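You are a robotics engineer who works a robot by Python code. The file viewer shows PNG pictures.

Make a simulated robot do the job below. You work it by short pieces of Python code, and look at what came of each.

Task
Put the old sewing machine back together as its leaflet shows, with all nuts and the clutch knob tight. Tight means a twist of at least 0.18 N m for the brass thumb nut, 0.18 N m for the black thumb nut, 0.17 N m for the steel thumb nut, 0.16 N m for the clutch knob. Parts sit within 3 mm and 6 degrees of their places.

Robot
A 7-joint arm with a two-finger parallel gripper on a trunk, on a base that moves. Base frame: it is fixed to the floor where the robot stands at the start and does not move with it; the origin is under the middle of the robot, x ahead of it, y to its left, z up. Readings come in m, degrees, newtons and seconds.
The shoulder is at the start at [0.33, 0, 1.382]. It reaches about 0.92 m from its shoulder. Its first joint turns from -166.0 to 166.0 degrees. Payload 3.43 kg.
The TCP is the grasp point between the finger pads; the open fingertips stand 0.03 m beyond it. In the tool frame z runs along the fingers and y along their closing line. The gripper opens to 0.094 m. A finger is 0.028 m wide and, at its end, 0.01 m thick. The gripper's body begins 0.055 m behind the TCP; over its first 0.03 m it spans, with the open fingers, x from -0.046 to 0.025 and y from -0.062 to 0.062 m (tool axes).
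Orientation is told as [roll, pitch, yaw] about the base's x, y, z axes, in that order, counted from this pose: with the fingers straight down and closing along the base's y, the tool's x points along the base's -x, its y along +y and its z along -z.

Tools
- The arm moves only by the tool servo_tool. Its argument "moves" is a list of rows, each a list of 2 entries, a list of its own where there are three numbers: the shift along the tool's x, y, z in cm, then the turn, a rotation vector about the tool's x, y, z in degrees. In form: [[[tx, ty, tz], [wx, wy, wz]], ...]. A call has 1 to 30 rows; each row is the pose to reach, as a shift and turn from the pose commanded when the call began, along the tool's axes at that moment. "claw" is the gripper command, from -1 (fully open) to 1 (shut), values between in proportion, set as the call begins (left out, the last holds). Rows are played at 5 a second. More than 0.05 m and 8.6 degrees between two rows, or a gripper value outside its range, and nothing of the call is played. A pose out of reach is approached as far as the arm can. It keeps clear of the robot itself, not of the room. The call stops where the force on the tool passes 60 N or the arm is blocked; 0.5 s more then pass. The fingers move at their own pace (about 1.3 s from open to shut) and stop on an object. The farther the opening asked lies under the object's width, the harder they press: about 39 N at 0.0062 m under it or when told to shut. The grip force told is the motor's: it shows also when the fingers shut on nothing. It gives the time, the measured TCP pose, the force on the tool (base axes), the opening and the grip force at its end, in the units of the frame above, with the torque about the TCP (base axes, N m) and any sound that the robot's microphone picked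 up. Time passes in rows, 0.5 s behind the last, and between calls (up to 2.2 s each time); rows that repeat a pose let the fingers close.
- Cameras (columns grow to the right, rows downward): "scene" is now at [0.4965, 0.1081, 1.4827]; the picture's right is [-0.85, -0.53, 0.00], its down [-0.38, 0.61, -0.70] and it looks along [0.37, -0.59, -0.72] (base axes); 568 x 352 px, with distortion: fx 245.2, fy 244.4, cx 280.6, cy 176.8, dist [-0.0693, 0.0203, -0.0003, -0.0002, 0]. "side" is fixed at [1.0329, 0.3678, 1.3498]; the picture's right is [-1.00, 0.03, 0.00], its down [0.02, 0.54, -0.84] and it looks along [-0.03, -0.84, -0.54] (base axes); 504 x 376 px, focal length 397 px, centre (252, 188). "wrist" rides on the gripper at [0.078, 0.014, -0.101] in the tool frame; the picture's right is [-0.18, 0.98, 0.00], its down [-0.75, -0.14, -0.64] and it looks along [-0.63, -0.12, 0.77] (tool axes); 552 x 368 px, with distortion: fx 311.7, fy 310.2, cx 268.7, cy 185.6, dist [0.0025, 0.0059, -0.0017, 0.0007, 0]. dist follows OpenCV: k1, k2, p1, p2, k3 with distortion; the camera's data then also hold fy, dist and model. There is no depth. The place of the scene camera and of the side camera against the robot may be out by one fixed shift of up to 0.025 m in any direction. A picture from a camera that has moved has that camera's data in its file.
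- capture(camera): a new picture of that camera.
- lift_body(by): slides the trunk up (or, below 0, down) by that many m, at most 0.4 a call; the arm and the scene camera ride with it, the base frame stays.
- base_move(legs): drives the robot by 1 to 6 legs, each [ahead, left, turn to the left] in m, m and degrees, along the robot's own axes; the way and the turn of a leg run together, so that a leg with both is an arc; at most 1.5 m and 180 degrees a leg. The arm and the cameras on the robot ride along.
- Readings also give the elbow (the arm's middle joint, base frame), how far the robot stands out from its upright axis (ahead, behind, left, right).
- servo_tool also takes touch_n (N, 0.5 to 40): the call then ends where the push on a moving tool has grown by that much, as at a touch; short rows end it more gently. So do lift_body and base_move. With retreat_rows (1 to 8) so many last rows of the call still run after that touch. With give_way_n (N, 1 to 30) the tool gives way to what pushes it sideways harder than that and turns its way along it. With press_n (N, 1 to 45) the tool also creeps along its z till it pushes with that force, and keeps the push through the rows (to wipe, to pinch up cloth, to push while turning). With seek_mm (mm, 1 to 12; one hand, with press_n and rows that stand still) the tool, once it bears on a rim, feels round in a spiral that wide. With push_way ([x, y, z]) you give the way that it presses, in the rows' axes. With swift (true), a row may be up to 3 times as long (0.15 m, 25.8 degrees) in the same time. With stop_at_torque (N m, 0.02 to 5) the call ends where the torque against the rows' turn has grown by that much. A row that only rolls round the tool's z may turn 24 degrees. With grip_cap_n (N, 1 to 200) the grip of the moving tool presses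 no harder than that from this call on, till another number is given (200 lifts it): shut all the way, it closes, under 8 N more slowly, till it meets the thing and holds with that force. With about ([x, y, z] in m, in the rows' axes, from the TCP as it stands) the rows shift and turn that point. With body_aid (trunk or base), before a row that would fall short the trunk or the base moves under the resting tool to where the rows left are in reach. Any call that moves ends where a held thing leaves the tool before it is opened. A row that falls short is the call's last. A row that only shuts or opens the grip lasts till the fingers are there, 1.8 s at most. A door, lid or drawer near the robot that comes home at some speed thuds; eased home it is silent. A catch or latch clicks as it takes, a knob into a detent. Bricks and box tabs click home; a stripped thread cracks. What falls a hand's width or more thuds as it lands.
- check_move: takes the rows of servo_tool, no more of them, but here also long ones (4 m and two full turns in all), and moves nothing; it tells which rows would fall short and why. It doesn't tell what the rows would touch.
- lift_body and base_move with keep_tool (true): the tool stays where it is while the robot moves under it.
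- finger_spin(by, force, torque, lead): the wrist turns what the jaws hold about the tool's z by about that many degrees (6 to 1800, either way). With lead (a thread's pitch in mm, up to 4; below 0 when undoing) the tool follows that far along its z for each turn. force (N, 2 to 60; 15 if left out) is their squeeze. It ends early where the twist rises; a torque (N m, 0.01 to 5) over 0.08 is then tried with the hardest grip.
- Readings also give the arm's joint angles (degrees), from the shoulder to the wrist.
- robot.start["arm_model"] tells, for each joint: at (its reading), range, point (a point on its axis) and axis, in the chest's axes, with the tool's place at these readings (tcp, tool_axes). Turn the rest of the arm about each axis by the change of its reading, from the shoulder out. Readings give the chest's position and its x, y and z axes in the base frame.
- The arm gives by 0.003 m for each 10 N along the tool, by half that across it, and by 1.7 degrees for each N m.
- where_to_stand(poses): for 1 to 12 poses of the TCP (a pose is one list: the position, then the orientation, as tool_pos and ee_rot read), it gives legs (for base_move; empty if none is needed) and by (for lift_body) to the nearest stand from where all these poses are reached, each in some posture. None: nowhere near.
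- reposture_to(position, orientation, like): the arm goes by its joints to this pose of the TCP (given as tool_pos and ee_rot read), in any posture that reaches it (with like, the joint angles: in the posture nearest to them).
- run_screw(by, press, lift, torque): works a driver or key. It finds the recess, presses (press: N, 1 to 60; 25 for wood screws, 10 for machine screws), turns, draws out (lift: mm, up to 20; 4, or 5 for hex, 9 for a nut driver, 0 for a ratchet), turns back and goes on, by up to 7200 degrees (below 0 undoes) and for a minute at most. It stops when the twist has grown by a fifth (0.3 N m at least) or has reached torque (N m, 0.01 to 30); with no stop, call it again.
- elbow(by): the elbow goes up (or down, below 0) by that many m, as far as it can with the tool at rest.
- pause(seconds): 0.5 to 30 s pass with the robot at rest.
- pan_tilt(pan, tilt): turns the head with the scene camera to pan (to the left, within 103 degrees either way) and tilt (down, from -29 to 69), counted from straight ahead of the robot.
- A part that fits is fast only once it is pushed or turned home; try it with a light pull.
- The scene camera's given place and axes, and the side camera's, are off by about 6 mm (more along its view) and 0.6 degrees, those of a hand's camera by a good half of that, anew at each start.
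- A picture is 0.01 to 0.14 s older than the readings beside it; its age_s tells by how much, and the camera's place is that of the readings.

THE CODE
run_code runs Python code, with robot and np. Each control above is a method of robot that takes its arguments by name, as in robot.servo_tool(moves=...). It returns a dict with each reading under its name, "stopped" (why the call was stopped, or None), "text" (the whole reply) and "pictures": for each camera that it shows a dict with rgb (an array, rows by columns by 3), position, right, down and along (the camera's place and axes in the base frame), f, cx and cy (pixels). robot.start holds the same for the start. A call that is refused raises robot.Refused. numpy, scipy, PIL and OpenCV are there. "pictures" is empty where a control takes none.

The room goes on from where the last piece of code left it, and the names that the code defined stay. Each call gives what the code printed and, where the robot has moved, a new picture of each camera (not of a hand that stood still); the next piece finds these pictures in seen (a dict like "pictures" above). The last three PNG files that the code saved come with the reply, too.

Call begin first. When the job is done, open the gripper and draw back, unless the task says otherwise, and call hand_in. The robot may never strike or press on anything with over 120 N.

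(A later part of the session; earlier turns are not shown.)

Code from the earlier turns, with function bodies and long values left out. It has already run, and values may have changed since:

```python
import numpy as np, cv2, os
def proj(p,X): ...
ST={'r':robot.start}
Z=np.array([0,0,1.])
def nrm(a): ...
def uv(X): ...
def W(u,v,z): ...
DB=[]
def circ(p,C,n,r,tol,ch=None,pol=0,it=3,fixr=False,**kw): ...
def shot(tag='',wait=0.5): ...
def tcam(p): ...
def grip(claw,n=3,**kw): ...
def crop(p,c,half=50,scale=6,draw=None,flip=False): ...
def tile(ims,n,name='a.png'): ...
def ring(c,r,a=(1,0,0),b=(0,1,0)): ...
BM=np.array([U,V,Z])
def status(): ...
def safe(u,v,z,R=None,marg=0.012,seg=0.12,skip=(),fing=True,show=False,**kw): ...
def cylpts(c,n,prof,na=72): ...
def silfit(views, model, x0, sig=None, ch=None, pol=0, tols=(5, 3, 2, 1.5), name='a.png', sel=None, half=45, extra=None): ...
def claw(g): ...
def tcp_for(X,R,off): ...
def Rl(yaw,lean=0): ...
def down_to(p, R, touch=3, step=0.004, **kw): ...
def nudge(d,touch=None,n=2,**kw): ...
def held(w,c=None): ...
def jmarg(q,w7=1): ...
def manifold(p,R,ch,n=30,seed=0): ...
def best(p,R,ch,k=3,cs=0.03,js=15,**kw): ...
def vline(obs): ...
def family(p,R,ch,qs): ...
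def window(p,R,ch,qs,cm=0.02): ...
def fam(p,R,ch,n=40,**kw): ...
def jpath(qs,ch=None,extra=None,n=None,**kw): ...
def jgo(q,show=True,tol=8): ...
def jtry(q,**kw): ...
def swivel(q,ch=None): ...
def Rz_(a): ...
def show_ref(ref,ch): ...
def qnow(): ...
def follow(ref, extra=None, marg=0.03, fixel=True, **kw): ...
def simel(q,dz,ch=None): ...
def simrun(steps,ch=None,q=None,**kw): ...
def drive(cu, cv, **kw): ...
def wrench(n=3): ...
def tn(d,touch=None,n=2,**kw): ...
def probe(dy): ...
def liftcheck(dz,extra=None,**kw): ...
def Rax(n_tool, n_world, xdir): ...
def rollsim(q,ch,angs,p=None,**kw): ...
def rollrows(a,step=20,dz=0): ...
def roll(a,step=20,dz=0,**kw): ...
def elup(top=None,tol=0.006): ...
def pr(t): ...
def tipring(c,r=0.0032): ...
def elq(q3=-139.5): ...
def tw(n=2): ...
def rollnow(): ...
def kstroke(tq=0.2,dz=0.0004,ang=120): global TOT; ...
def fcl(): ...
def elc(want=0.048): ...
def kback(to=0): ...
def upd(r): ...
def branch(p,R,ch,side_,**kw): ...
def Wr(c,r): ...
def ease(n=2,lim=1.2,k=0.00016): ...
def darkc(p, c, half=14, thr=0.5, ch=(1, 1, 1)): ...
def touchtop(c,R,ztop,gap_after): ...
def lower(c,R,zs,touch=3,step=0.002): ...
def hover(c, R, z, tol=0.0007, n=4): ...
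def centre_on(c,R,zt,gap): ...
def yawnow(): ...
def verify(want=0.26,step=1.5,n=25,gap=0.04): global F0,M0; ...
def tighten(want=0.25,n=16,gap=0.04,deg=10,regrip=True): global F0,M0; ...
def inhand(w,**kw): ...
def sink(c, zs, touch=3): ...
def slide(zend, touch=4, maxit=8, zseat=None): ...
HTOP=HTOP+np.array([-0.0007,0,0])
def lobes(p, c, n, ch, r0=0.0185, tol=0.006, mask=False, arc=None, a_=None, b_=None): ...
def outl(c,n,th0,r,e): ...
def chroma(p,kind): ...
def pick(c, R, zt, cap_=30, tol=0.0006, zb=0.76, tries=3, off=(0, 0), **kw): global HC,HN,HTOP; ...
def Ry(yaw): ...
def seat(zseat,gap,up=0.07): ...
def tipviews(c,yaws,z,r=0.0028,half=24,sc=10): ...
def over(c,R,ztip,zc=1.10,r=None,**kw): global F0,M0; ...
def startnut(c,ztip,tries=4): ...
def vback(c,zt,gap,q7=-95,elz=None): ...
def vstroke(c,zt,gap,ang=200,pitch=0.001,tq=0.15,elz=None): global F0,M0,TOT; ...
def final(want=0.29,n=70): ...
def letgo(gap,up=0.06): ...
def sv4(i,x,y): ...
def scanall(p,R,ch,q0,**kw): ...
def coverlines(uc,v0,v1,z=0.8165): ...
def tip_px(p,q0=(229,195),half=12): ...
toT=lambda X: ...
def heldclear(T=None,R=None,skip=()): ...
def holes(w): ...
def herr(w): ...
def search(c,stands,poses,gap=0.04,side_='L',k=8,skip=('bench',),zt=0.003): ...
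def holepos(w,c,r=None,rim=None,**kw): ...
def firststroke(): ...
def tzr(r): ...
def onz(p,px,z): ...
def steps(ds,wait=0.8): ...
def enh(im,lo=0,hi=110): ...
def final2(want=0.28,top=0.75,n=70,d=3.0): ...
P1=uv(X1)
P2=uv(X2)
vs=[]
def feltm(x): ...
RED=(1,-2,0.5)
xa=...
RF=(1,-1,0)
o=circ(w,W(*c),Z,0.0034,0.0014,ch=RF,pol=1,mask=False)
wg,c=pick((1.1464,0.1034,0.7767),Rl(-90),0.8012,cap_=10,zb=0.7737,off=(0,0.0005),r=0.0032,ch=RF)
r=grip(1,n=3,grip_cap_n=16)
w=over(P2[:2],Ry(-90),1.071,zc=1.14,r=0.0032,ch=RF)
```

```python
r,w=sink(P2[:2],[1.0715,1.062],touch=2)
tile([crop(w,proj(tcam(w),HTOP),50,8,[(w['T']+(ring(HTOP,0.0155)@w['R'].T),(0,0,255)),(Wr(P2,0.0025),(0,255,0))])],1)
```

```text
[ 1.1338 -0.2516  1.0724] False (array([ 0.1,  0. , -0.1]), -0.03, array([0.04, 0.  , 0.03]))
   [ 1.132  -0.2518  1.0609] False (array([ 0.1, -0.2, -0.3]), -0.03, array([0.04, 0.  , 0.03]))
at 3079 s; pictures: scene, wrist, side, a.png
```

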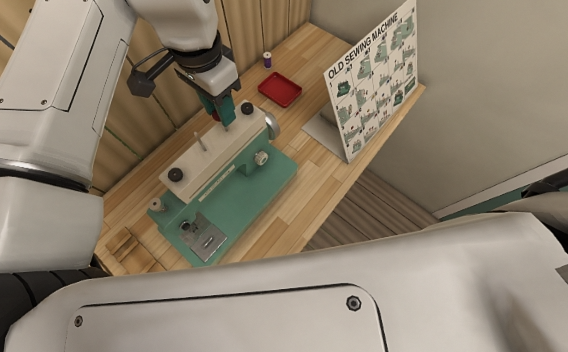

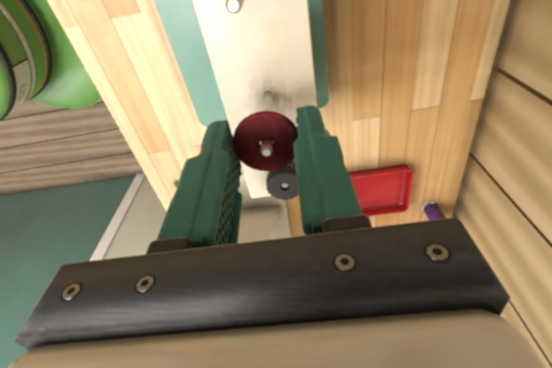

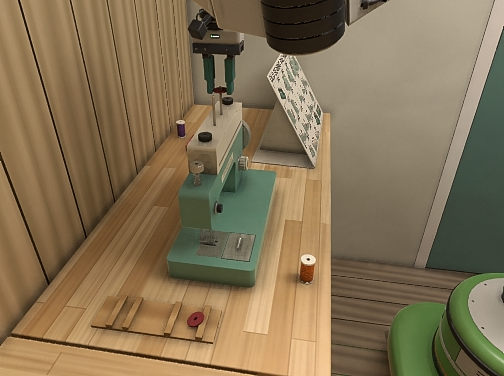

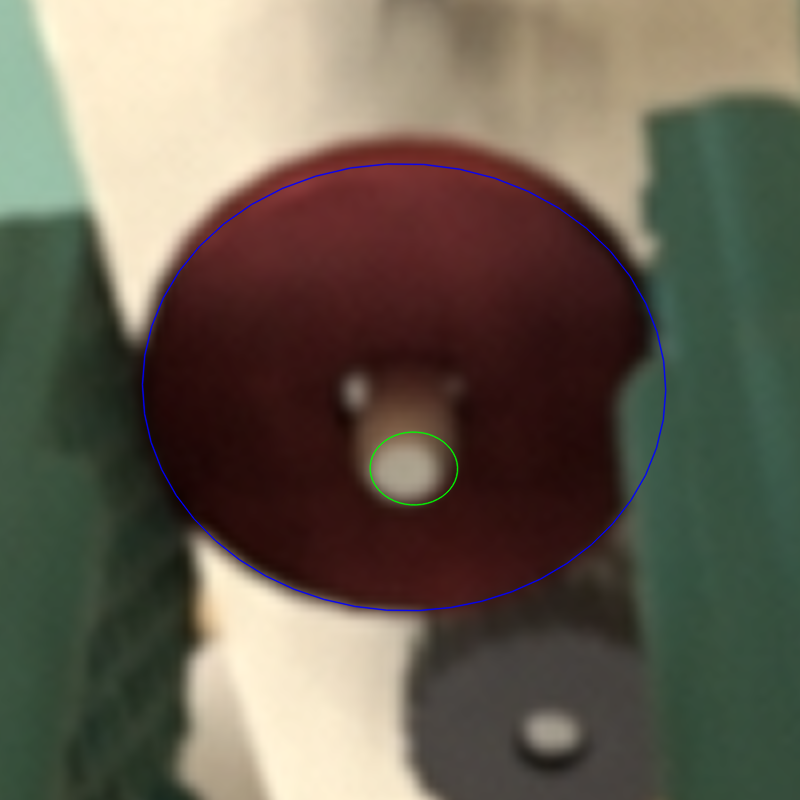

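```python
w=slide(1.0100,touch=3); print(held(w),tw(1)); status()
tile([crop(w,proj(tcam(w),HTOP),60,7,[(w['T']+(ring(HTOP,0.0155)@w['R'].T),(0,0,255))])],1)
```

```text
[ 1.1324 -0.2522  1.0403] True [-0.2 -0.  -0.3]
   [ 1.1322 -0.2527  1.0183] False [ 1.   0.1 -0. ]
   [ 1.1317 -0.2521  1.0107] False [-0.1 -0.2  0.5]
   [ 1.1318 -0.2521  1.0107] True [-1.  -0.2  1.2]
[ 1.1318 -0.2521  1.0107] (array([-0.9, -0.4,  1.2]), -0.04, array([ 0.01, -0.01,  0.04]))
uv [ 1.1319 -0.2521  1.0375] rot [ -0.1  -0.2 -89.8] q [-55.4, 69.9, 93.5, 106.0, -70.0, -92.3, 39.0] elb [0.9466 0.0208 1.2429] gap 0.0308 F [-1.8, 0.8, 1.3] clr [(0.0006, 'fing', 'cover'), (0.0207, 'body', 'pin2'), (0.0525, 'neck', 'pin2')]
at 3099 s; pictures: scene, wrist, side, a.png
```

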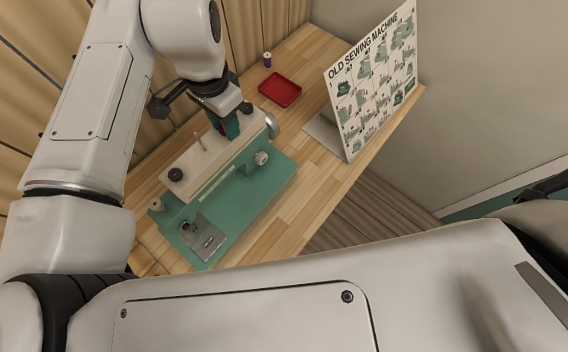

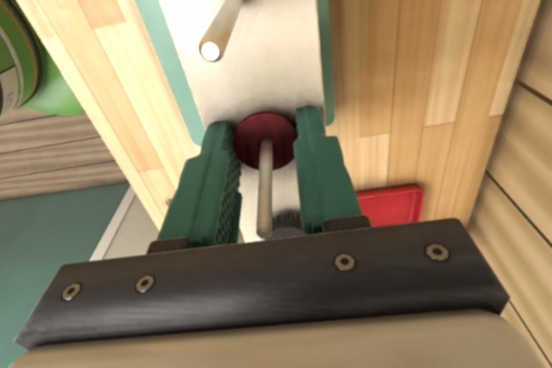

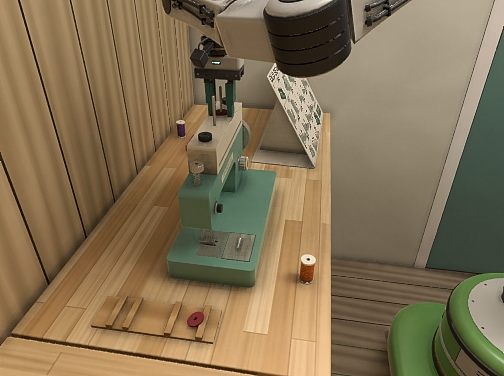

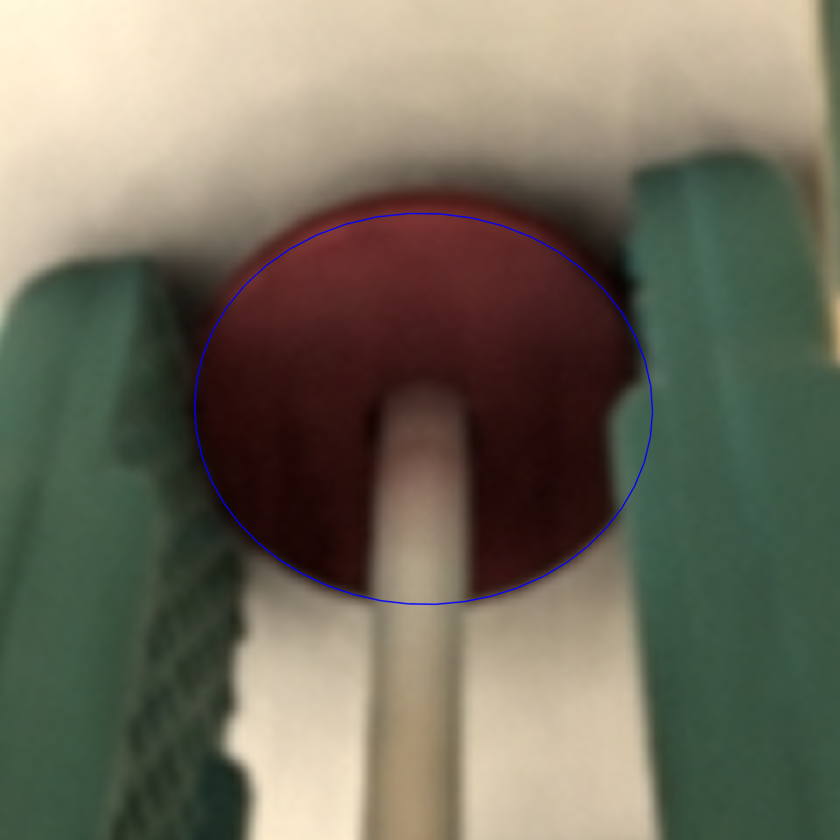

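```python
nudge((0,0,0.0008)); grip(claw(0.04),n=5,grip_cap_n=200); nudge((0,0,0.03),n=4); w1=shot('a'); nudge((0,0,0.075),n=6); w=shot('a'); status()
C=(P2[0],P2[1],1.0100)
tile([crop(p,proj(p,W(*C)),45,8,[(Wr(C,0.0155),(0,0,255))]) for p in (w1,w)],2)
```

```text
uv [ 1.1325 -0.2526  1.1439] rot [ -0.1  -0.2 -89.8] q [-53.7, 79.1, 84.6, 109.1, -81.6, -98.5, 35.5] elb [0.9681 0.0317 1.3026] gap 0.0397 F [-0.7, -0.8, -0.6] clr [(0.0461, 'fing', 'pin2'), (0.1269, 'body', 'pin2'), (0.1584, 'neck', 'pin2')]
at 3105 s; pictures: scene, wrist, side, a.png
```

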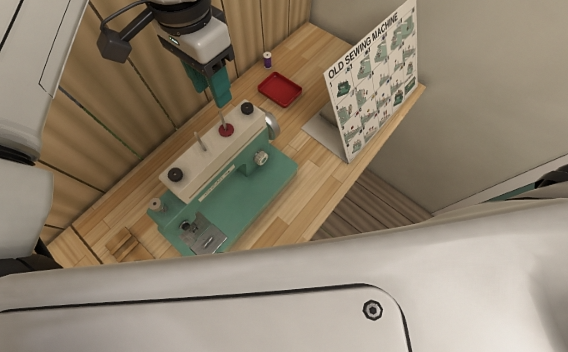

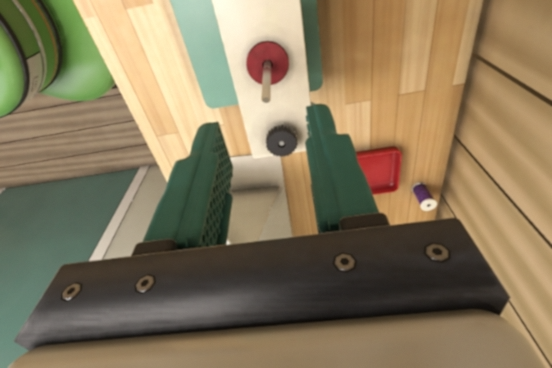

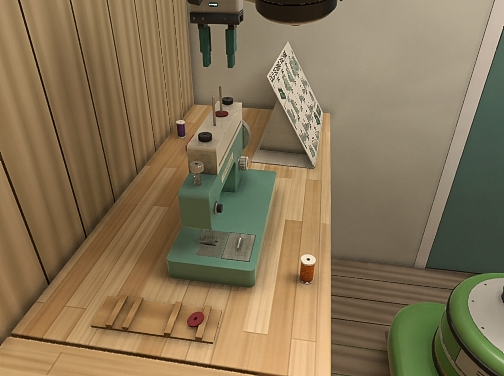

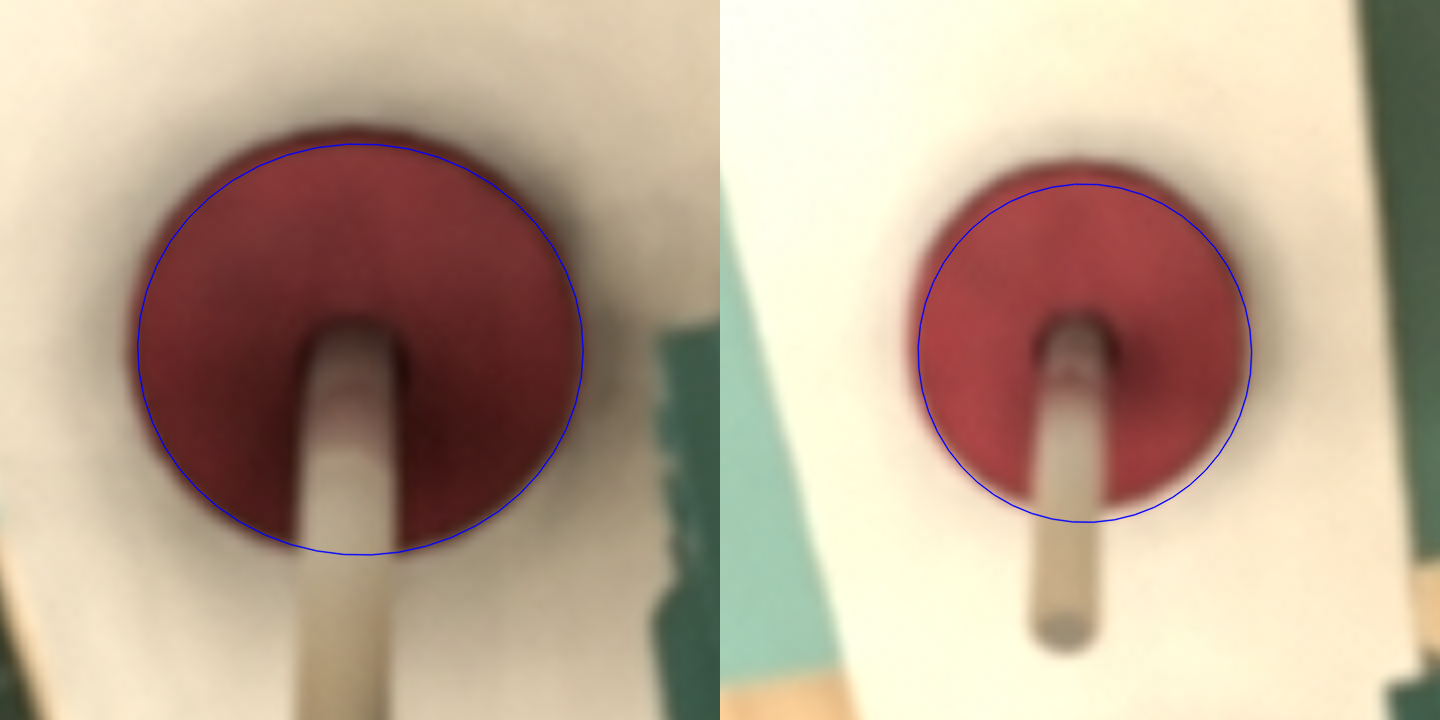

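```python
grip(claw(0.040),n=3)
safe(1.13,0.05,1.15,Rl(-30)); safe(1.12,0.115,1.0,Rl(0)); safe(1.11,0.1087,0.87,Rl(0)); va=shot('felt')
safe(1.1095,0.1087,0.825,Rl(0),skip=('rack','bench')); vb=shot('felt'); status()
xa=silfit([vs[1],vs[2],va,vb],feltm,list(xa[:5])+[0.0158,0.0026],sig=[.01,.01,.01,1,1,.0003,.0003],ch=RED,pol=-1,name='a.png',half=45)
print(np.degrees(np.arctan(xa[3:5])))
rail=np.array([W(1.0935,0.076,0.7737),W(1.0935,0.144,0.7737)])
tile([crop(vb,proj(vb,W(*xa[:3])),80,6,[(rail,(0,0,255))])],1,'b.png')
```

```text
uv [1.1073 0.1104 0.8259] rot [ 0.  -0.3 -0.2] q [-80.4, 55.2, 91.9, 57.3, -60.4, -70.3, 17.4] elb [0.8069 0.0515 1.1569] gap 0.0397 F [0.7, 0.0, -0.6] clr [(0.0108, 'fing', 'rack'), (0.0763, 'body', 'arm'), (0.0901, 'neck', 'arm')]
fit [1.102  0.1087 0.7736 0.3606 0.0103 0.0158 0.0025] med px 0.28 [101, 97, 99, 114]
[19.8307  0.5892]
at 3114 s; pictures: scene, wrist, side, a.png, b.png
```

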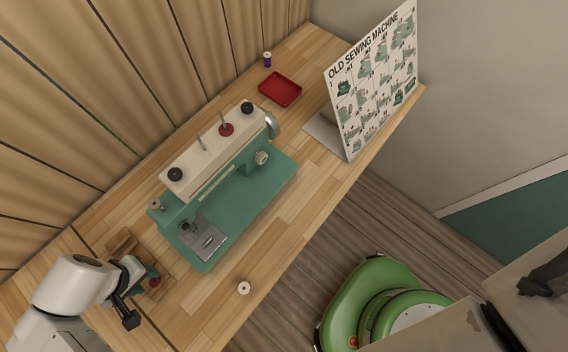

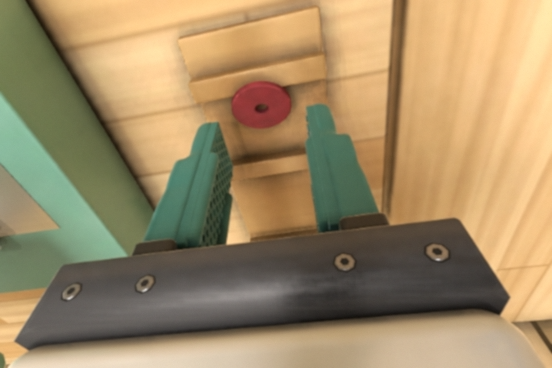

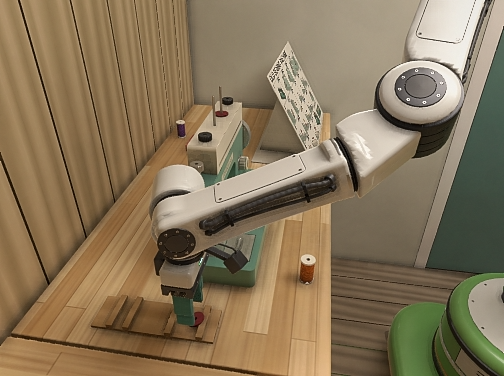

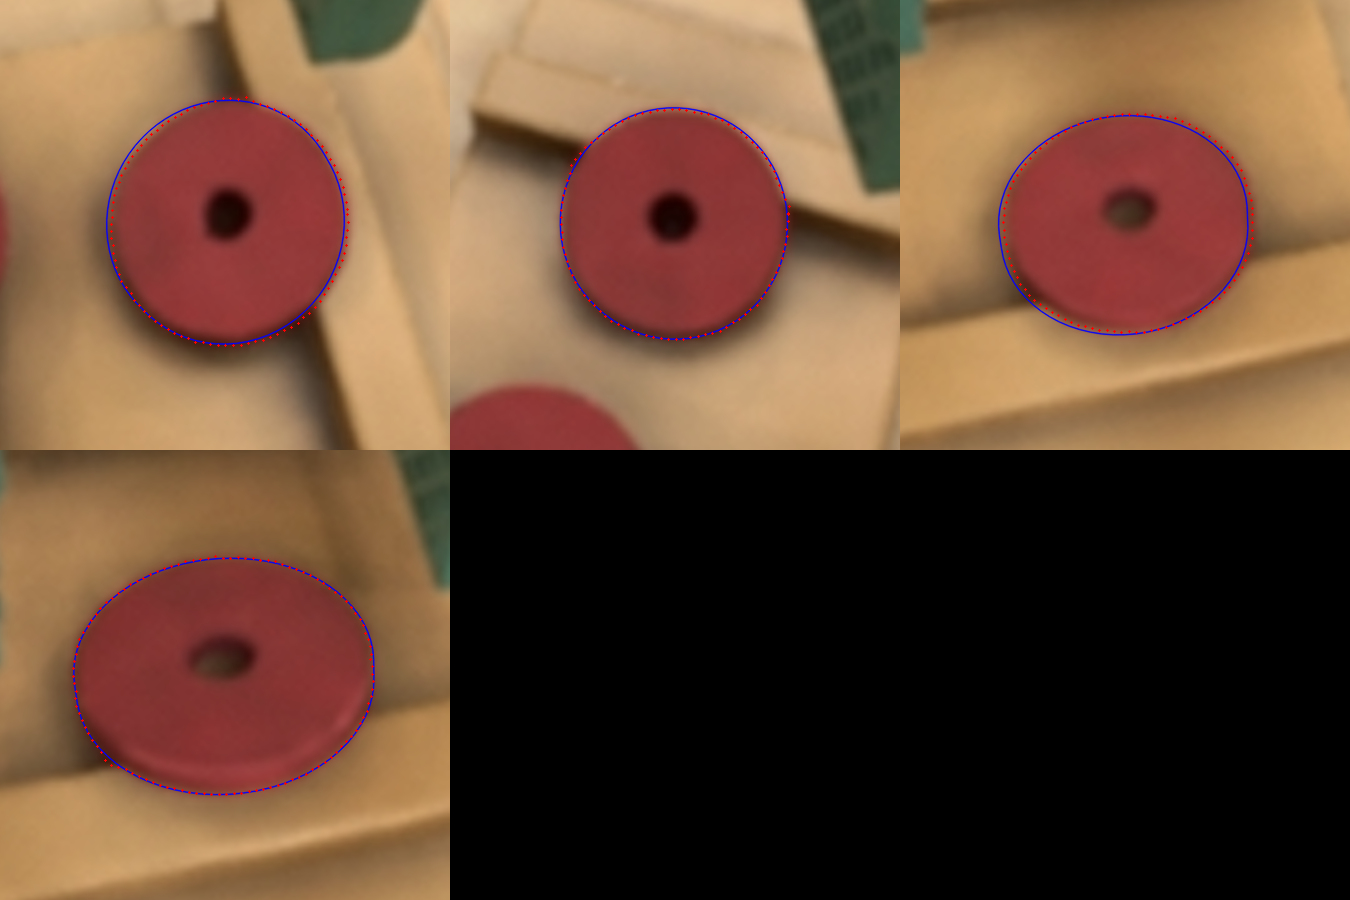

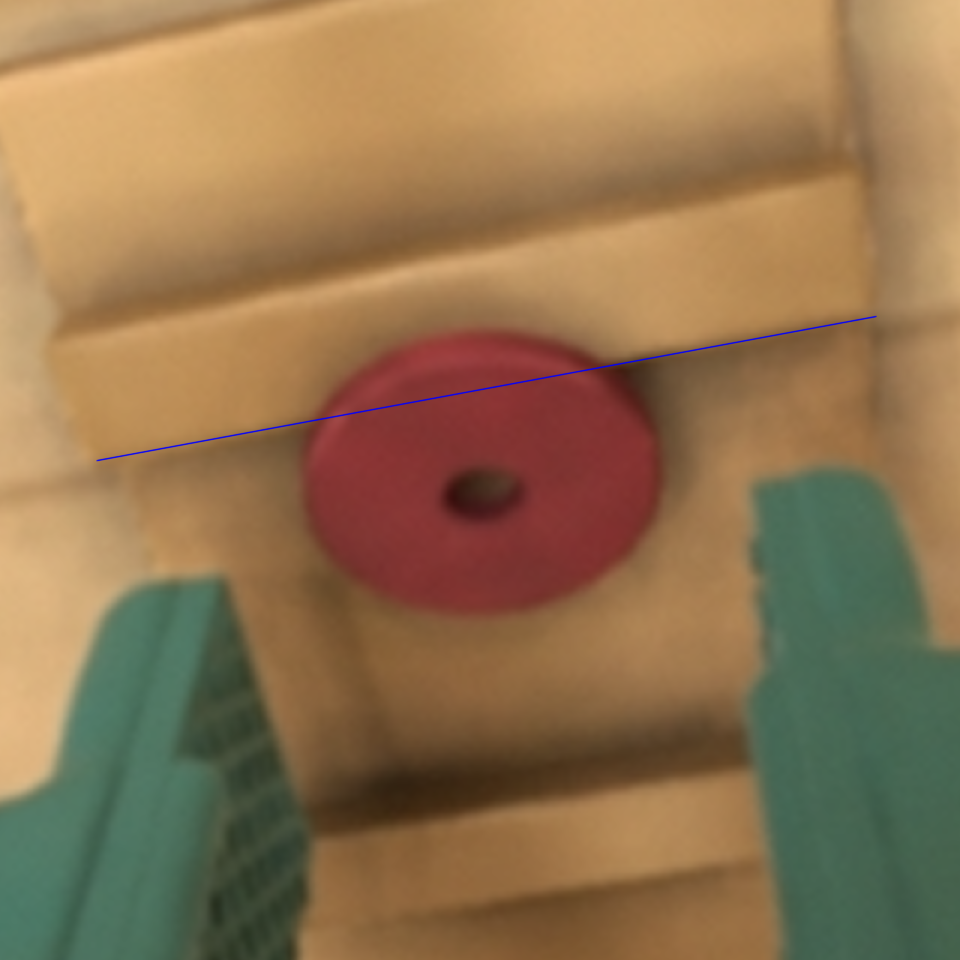

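```python
r=down_to(W(1.1090,0.1087,0.7985),Rl(0),touch=2.5,step=0.002); w=shot('a'); print(r['stopped'],uv(w['T']),ST['r']['mean force'])
print('felt in tool',w['R'].T@(W(*xa[:3])-w['T']))
tile([crop(w,proj(w,W(*xa[:3])),80,6,[(rail,(0,0,255)),(feltm(xa),(0,255,0))])],1,'b.png')
```

```text
None [1.11   0.1081 0.7976] [0.19, 0.18, -0.34]
felt in tool [0.008  0.0007 0.0241]
at 3118 s; pictures: scene, wrist, side, b.png
```

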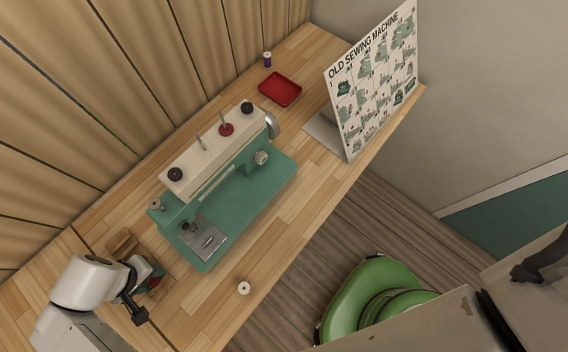

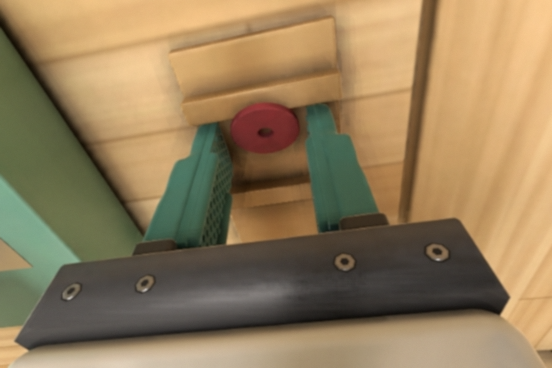

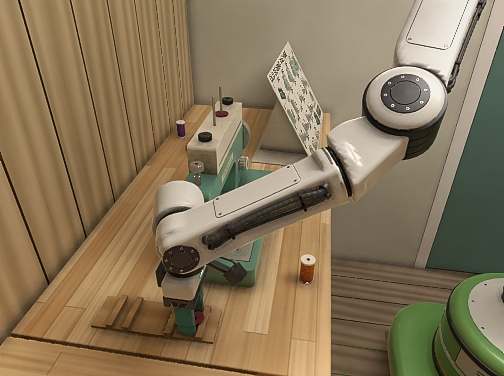

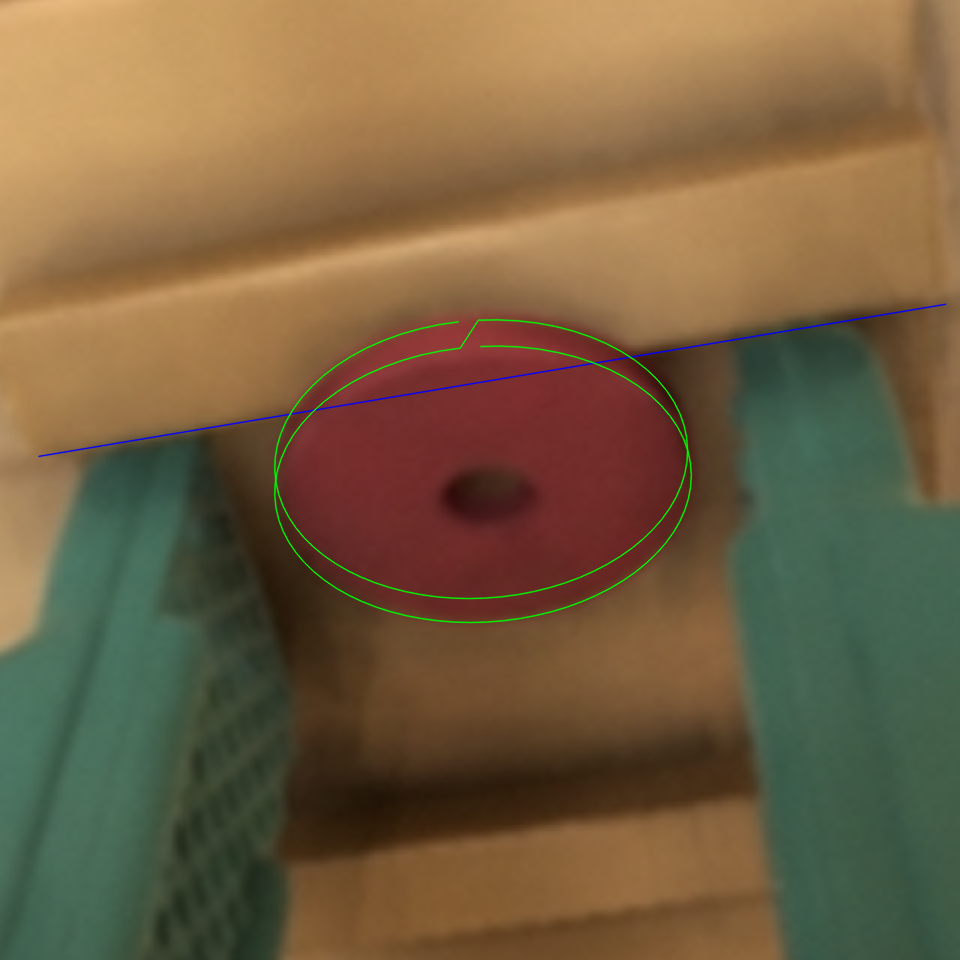

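```python
r=nudge((-0.0012,0.0004,0.0004),touch=2,n=3); w0=shot('a'); print(r['stopped'],uv(w0['T']))
r=grip(1,n=6,grip_cap_n=10); wg=shot('a'); print(r['finger_gap'],r['grip_force'],ST['r']['mean force'])
assert r['finger_gap']>0.029
r=grip(1,n=3,grip_cap_n=16); r=nudge((0.0005,0,0.03),n=6); w=shot('a'); print(r['finger_gap'],r['stopped'])
def feltT(x): return cylpts(np.array([x[0],x[1],x[2]]),np.array([x[3],x[4],-1.0]),[(0.0158,-0.0013),(0.0158,0.0013)])
t0=wg['R'].T@(W(*xa[:3])-wg['T']); n0=wg['R'].T@W(xa[3],xa[4],1.0); print(t0,n0)
tile([crop(tcam(p),proj(tcam(p),t0),55,6,[(feltT([*t0,n0[0],n0[1]]),(0,255,0))]) for p in (wg,w)],2,'b.png')
```

```text
None [1.1082 0.109  0.7987]
0.0313 9.7 [0.14, -0.15, 1.0]
0.031 None
[ 0.0062 -0.0001  0.0251] [-0.3622  0.0072 -0.9995]
at 3125 s; pictures: scene, wrist, side, b.png
```

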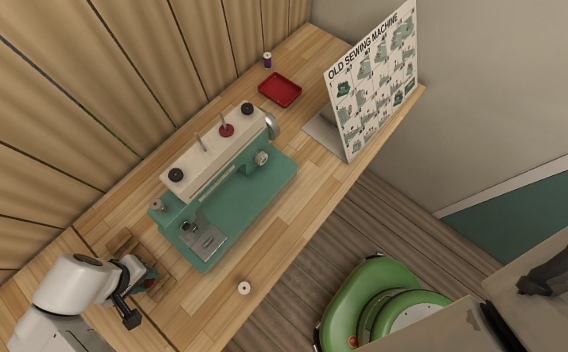

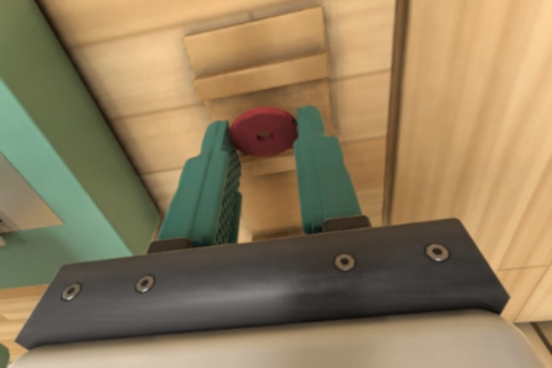

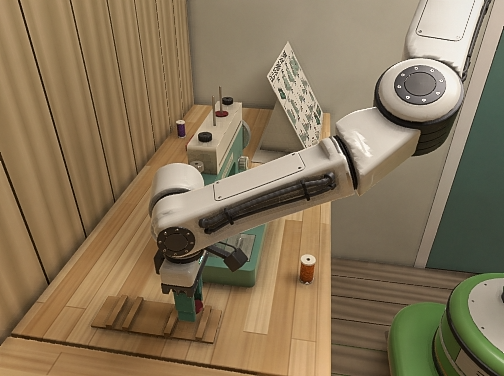

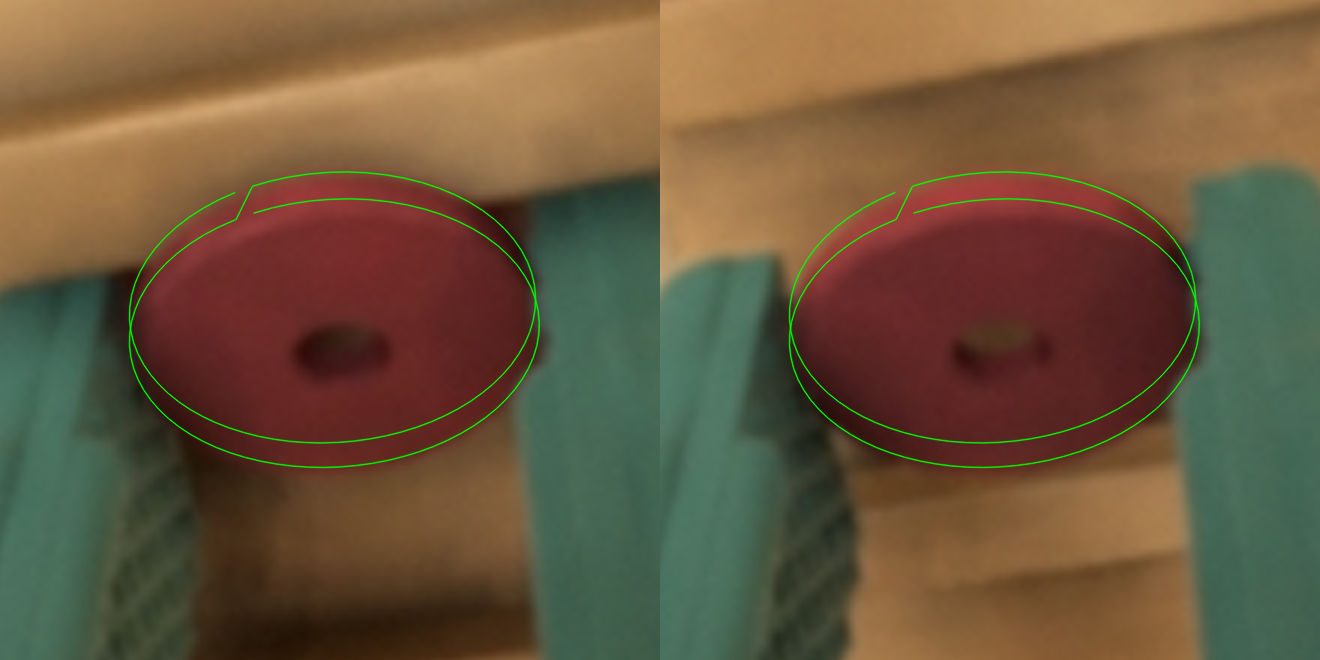

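```python
HN=nrm(n0); HC=t0-HN*0.0016; HTOP=t0+HN*0.0016
for yaw in (0,-30,30):
    R=Ry(yaw); print(yaw,np.round(BM@R[:,2],3))
    pa=uv(tcp_for(W(P1[0],P1[1],1.12),R,HC)); pb=uv(tcp_for(W(P1[0],P1[1],1.013),R,HC))
    simrun([(1.11,0.115,1.0,Rl(0)),(1.12,0.05,1.15,Rl(0)),(*pa,R),(*pb,R)])
```

```text
0 [ 0.341  0.007 -0.94 ]
   (1.11, 0.115, 1.0) [-86.  68.  87.  77. -68. -87.   8.] 0.0 (0.0414, 'fing', 'rack') [0.7811 0.0965 1.2337] (0.2641, 'fore2', 'postS')
   (1.12, 0.05, 1.15) [ -83.   77.   79.   91.  -78. -101.   -6.] 0.0 (0.1054, 'fing', 'arm') [0.8004 0.1128 1.3001] (0.2683, 'fore2', 'wall')
   (np.float64(1.1300745252762172), np.float64(-0.19190932327303284), np.float64(1.1472577756829405)) [-69.  71.  80. 124. -63. -96. -48.] 0.0 (0.0432, 'fing', 'pin1') [0.8803 0.0714 1.2562] (0.2383, 'fore2', 'pin1')
   (np.float64(1.1300745252762172), np.float64(-0.19190932327303284), np.float64(1.0402577756829403)) [-73.  62.  93. 120. -50. -87. -44.] 0.0 (0.0003, 'fing', 'cover') [0.8485 0.0599 1.2   ] (0.1416, 'fore2', 'pin1')
-30 [ 0.299 -0.164 -0.94 ]
   (1.11, 0.115, 1.0) [-86.  68.  87.  77. -68. -87.   8.] 0.0 (0.0414, 'fing', 'rack') [0.7811 0.0965 1.2337] (0.2641, 'fore2', 'postS')
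   (1.12, 0.05, 1.15) [ -83.   77.   79.   91.  -78. -101.   -6.] 0.0 (0.1054, 'fing', 'arm') [0.8004 0.1128 1.3001] (0.2683, 'fore2', 'wall')
   (np.float64(1.1303989487152446), np.float64(-0.190532774746976), np.float64(1.1472577756829405)) [-73.  69.  80. 120. -71. -89. -12.] 0.0 (0.0448, 'fing', 'pin1') [0.857  0.0792 1.2478] (0.2386, 'fore2', 'pin1')
   (np.float64(1.1303989487152446), np.float64(-0.190532774746976), np.float64(1.0402577756829403)) [-77.  61.  92. 116. -60. -81.  -7.] 0.0 (0.0003, 'fing', 'cover') [0.8256 0.0633 1.1906] (0.147, 'fore2', 'pin1')
30 [ 0.291  0.177 -0.94 ]
   (1.11, 0.115, 1.0) [-86.  68.  87.  77. -68. -87.   8.] 0.0 (0.0414, 'fing', 'rack') [0.7811 0.0965 1.2337] (0.2641, 'fore2', 'postS')
   (1.12, 0.05, 1.15) [ -83.   77.   79.   91.  -78. -101.   -6.] 0.0 (0.1054, 'fing', 'arm') [0.8004 0.1128 1.3001] (0.2683, 'fore2', 'wall')
   (np.float64(1.1304818405994643), np.float64(-0.193263660985654), np.float64(1.1472577756829405)) [ -62.   71.   79.  123.  -59. -107.  -81.] 0.0 (0.0426, 'fing', 'pin1') [0.9159 0.0529 1.2625] (0.2308, 'fore2', 'pin1')
   (np.float64(1.1304818405994643), np.float64(-0.193263660985654), np.float64(1.0402577756829403)) [-66.  64.  92. 120. -46. -98. -78.] 0.0 (0.0003, 'fing', 'cover') [0.8864 0.0458 1.2087] (0.1352, 'fore2', 'pin1')
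at 3125 s; pictures: none, as the robot has not moved
```

```python
safe(1.11,0.115,1.0,Rl(0),skip=('rack',)); safe(1.12,0.05,1.15,Rl(0)); RS=Ry(0); safe(1.13,-0.19,1.15,RS,show=True)
P=uv(tcp_for(W(P1[0],P1[1],1.085),RS,HC)); safe(*P,RS,fing=False); w=shot('a'); print(held(w)); F0,M0=wrench(2)
e1=held(w)[:2]-P1[:2]; nudge((-e1[0]*0.5,-e1[1]*0.5,1.0745-held(w)[2]),touch=2,n=6); w2=shot('a'); print(held(w2))
def fv(p,P): return crop(p,proj(tcam(p),HTOP),55,6,[(p['T']+feltT([*t0,n0[0],n0[1]])@p['R'].T,(0,0,255)),(Wr(P,0.0025),(0,255,0))])
tile([fv(w,P1),fv(w2,P1)],2)
```

```text
uv [ 1.1282 -0.1886  1.1506] rot [  0.4 -20.2  -0.1] q [-69.4, 71.3, 79.1, 124.3, -63.8, -96.3, -47.8] elb [0.877  0.0766 1.259 ] gap 0.031 F [-0.4, 0.0, -0.4] clr [(0.0473, 'fing', 'pin1'), (0.13, 'body', 'pin1'), (0.1633, 'neck', 'pin1')]
[ 1.1342 -0.1893  1.0844]
[ 1.1354 -0.1908  1.0728]
at 3136 s; pictures: scene, wrist, side, a.png
```

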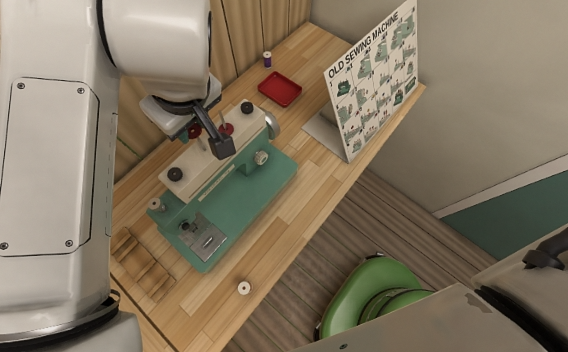

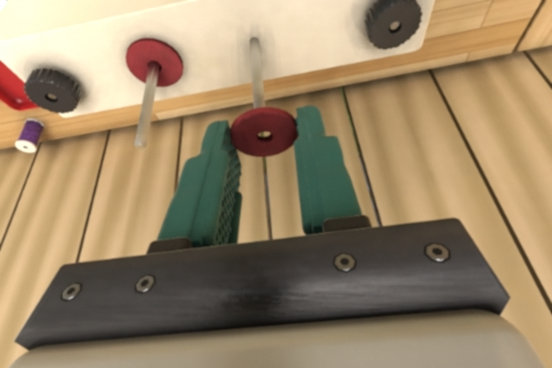

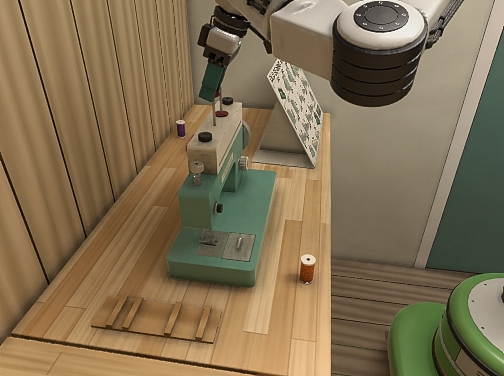

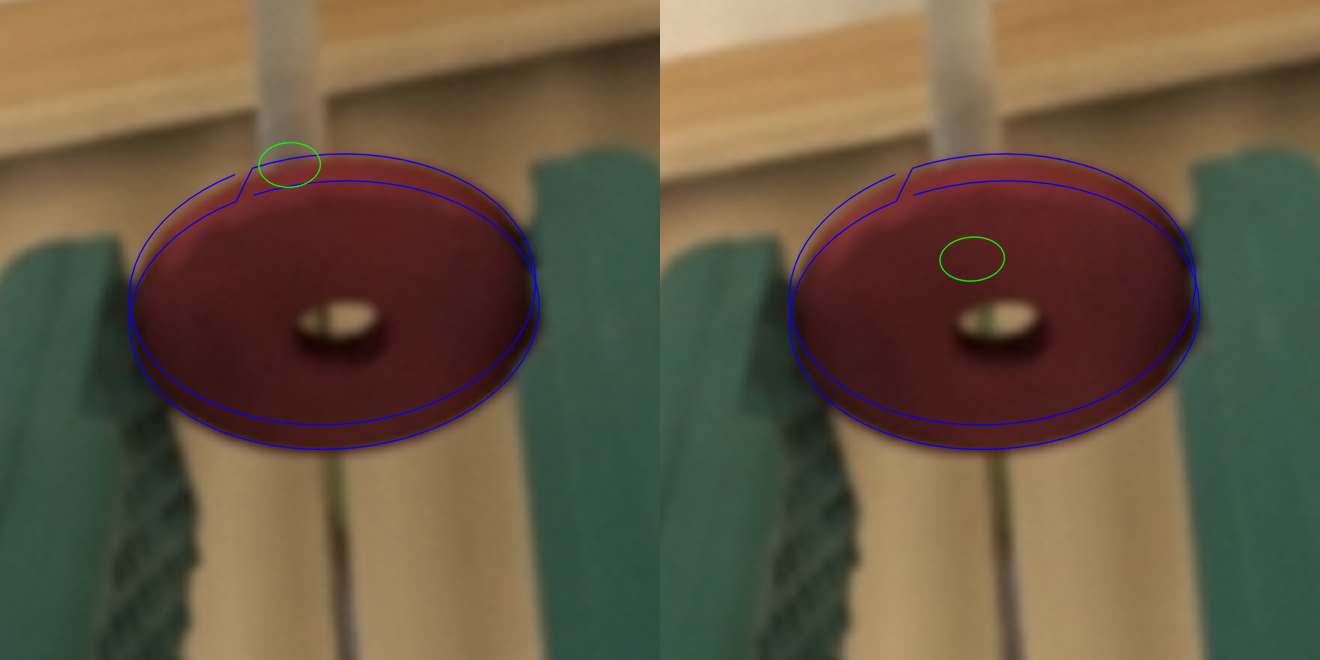

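```python
def align(c,z,tol=0.0007,n=4):
    w=DB[-1]
    for i in range(n):
        h=held(w); e=h[:2]-np.array(c[:2])
        if np.linalg.norm(e)<tol and abs(h[2]-z)<0.0015: break
        nudge((-e[0]*0.75,-e[1]*0.75,(z-h[2])*0.8),touch=2,n=3); w=shot('a'); print('  al',held(w))
    return w
w=align(P1,1.0738); w0=w
r,w=sink(P1[:2],[1.063],touch=1.5)
tile([fv(w0,P1),fv(w,P1)],2)
```

```text
al [ 1.1314 -0.1921  1.074 ]
  al [ 1.1315 -0.1921  1.0737]
  al [ 1.1336 -0.1916  1.0739]
  al [ 1.1336 -0.1915  1.0739]
   [ 1.132  -0.1904  1.068 ] True (array([ 0.5, -0.3,  0. ]), 0.005, array([0.01, 0.01, 0.  ]))
at 3144 s; pictures: scene, wrist, side, a.png
```

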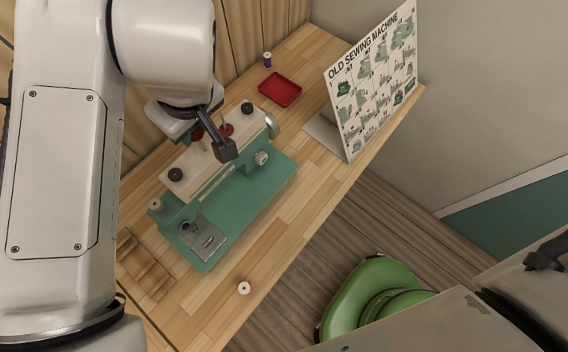

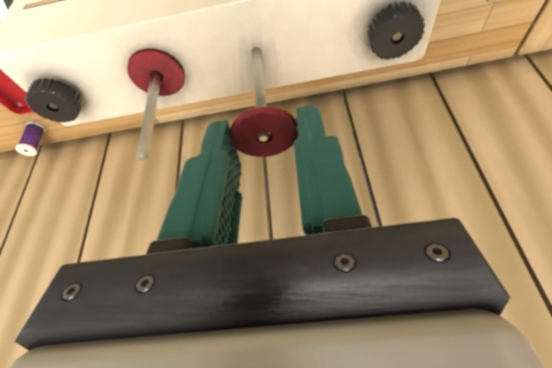

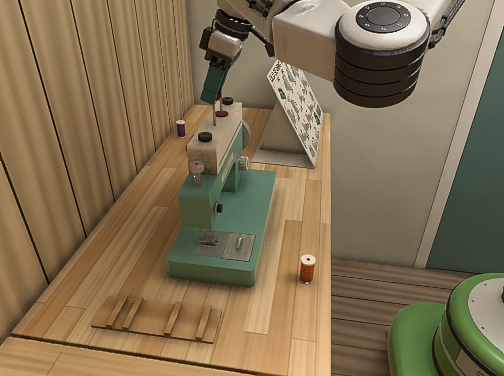

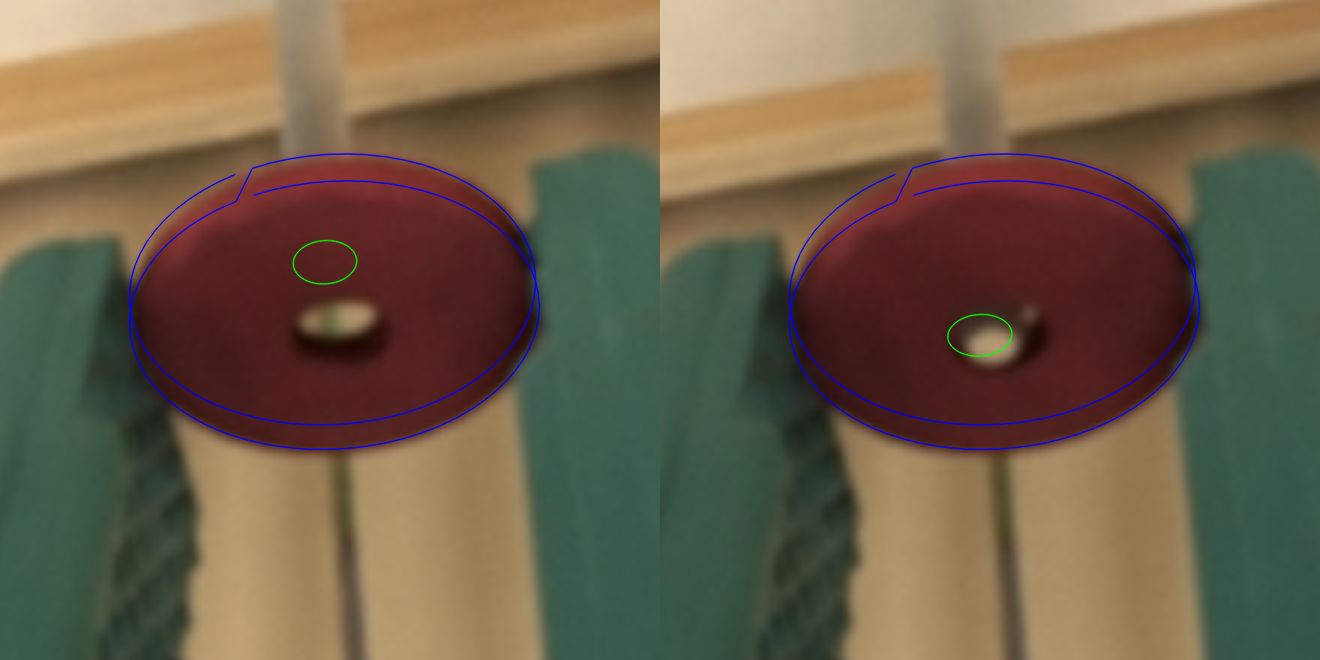

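```python
r,w=sink(P1[:2],[1.058],touch=2.5)
w=slide(1.0135,touch=3); print(held(w),tw(1)); status()
tile([fv(w,P1)],1)
```

```text
[ 1.1324 -0.192   1.0563] False (array([-0.6, -0.1,  0. ]), -0.005, array([0.01, 0.02, 0.01]))
   [ 1.1331 -0.1923  1.0528] True [-0.9  0.4 -0.2]
   [ 1.133  -0.1921  1.0414] True [-2.6  2.2  0.9]
   [ 1.1322 -0.1918  1.0172] False [-0.9 -0.2  0.1]
   [ 1.1319 -0.1918  1.0146] True [-0.5 -0.5  1.1]
   [ 1.1319 -0.1917  1.0146] True [-0.5  0.1  1.3]
[ 1.1319 -0.1917  1.0146] (array([-0.6,  0.2,  1.2]), -0.013, array([-0.01,  0.03,  0.01]))
uv [ 1.1293 -0.192   1.0408] rot [  0.8 -19.9  -0.3] q [-73.4, 62.3, 92.5, 120.9, -50.1, -88.3, -44.1] elb [0.8504 0.0594 1.1989] gap 0.031 F [-0.4, 0.5, 0.1] clr [(0.0007, 'fing', 'cover'), (0.0265, 'body', 'pin1'), (0.0599, 'neck', 'pin1')]
at 3170 s; pictures: scene, wrist, side, a.png
```

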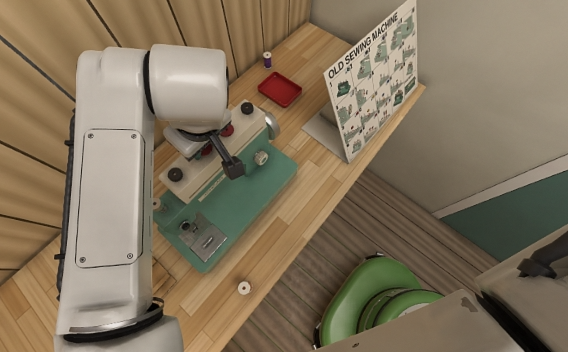

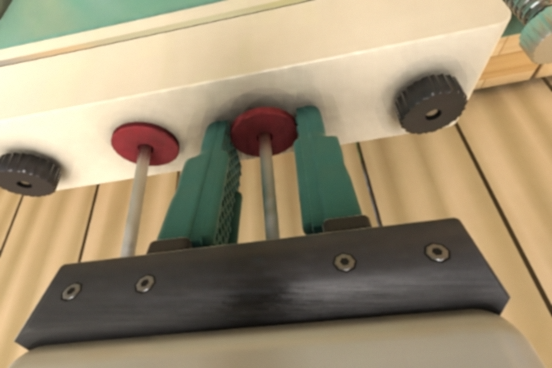

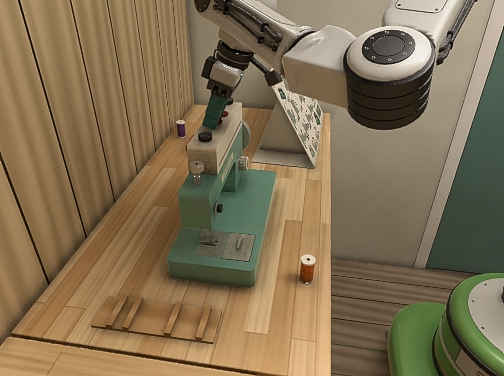

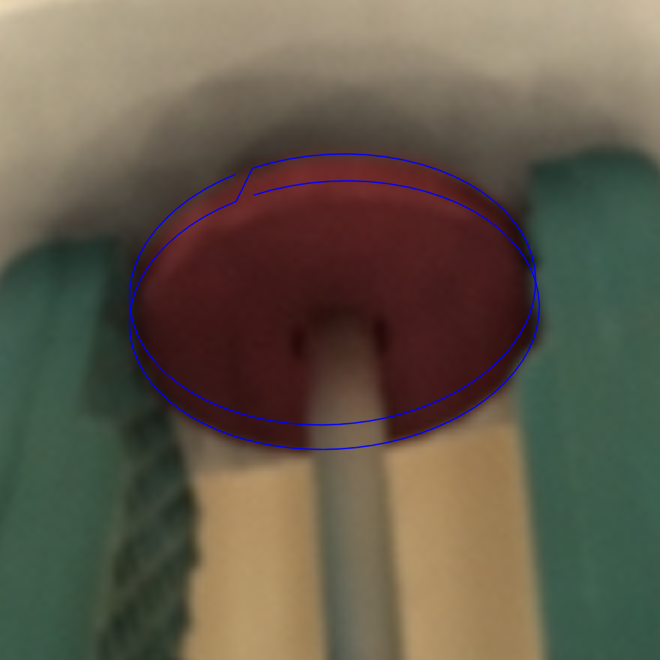

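```python
nudge((0,0,0.0008)); grip(claw(0.04),n=5,grip_cap_n=200); nudge((0,0,0.03),n=4); w1=shot('a'); nudge((0,0,0.075),n=6); status()
HN=np.array([0,0,-1.0])
vs=[w1]
for yaw in (0,-90):
    safe(1.132,-0.2,1.135,Rl(yaw)); vs.append(shot('a'))
for P in (P1,P2):
    x=silfit(vs,feltm,[P[0],P[1],1.0085,0,0,0.0158,0.0026],sig=[.01,.01,.01,1,1,.0003,.0003],ch=RED,pol=-1,name='a.png' if P is P1 else 'b.png',half=45); print(np.degrees(np.arctan(x[3:5])))
```

```text
uv [ 1.1285 -0.1913  1.1477] rot [  0.8 -19.9  -0.3] q [-68.6, 69.8, 78.9, 124.1, -62.6, -97.7, -47.5] elb [0.8813 0.0674 1.2503] gap 0.0402 F [0.5, 0.0, 0.2] clr [(0.0465, 'fing', 'pin1'), (0.127, 'body', 'pin2'), (0.1602, 'neck', 'pin1')]
fit [ 1.132  -0.1913  1.0105 -0.0072  0.0004  0.0156  0.0026] med px 0.22 [117, 91, 93]
[-0.4148  0.0246]
fit [ 1.1323 -0.2514  1.0105 -0.0015 -0.0063  0.0156  0.0026] med px 0.28 [115, 88, 74]
[-0.0836 -0.3611]
at 3180 s; pictures: scene, wrist, side, a.png, b.png
```

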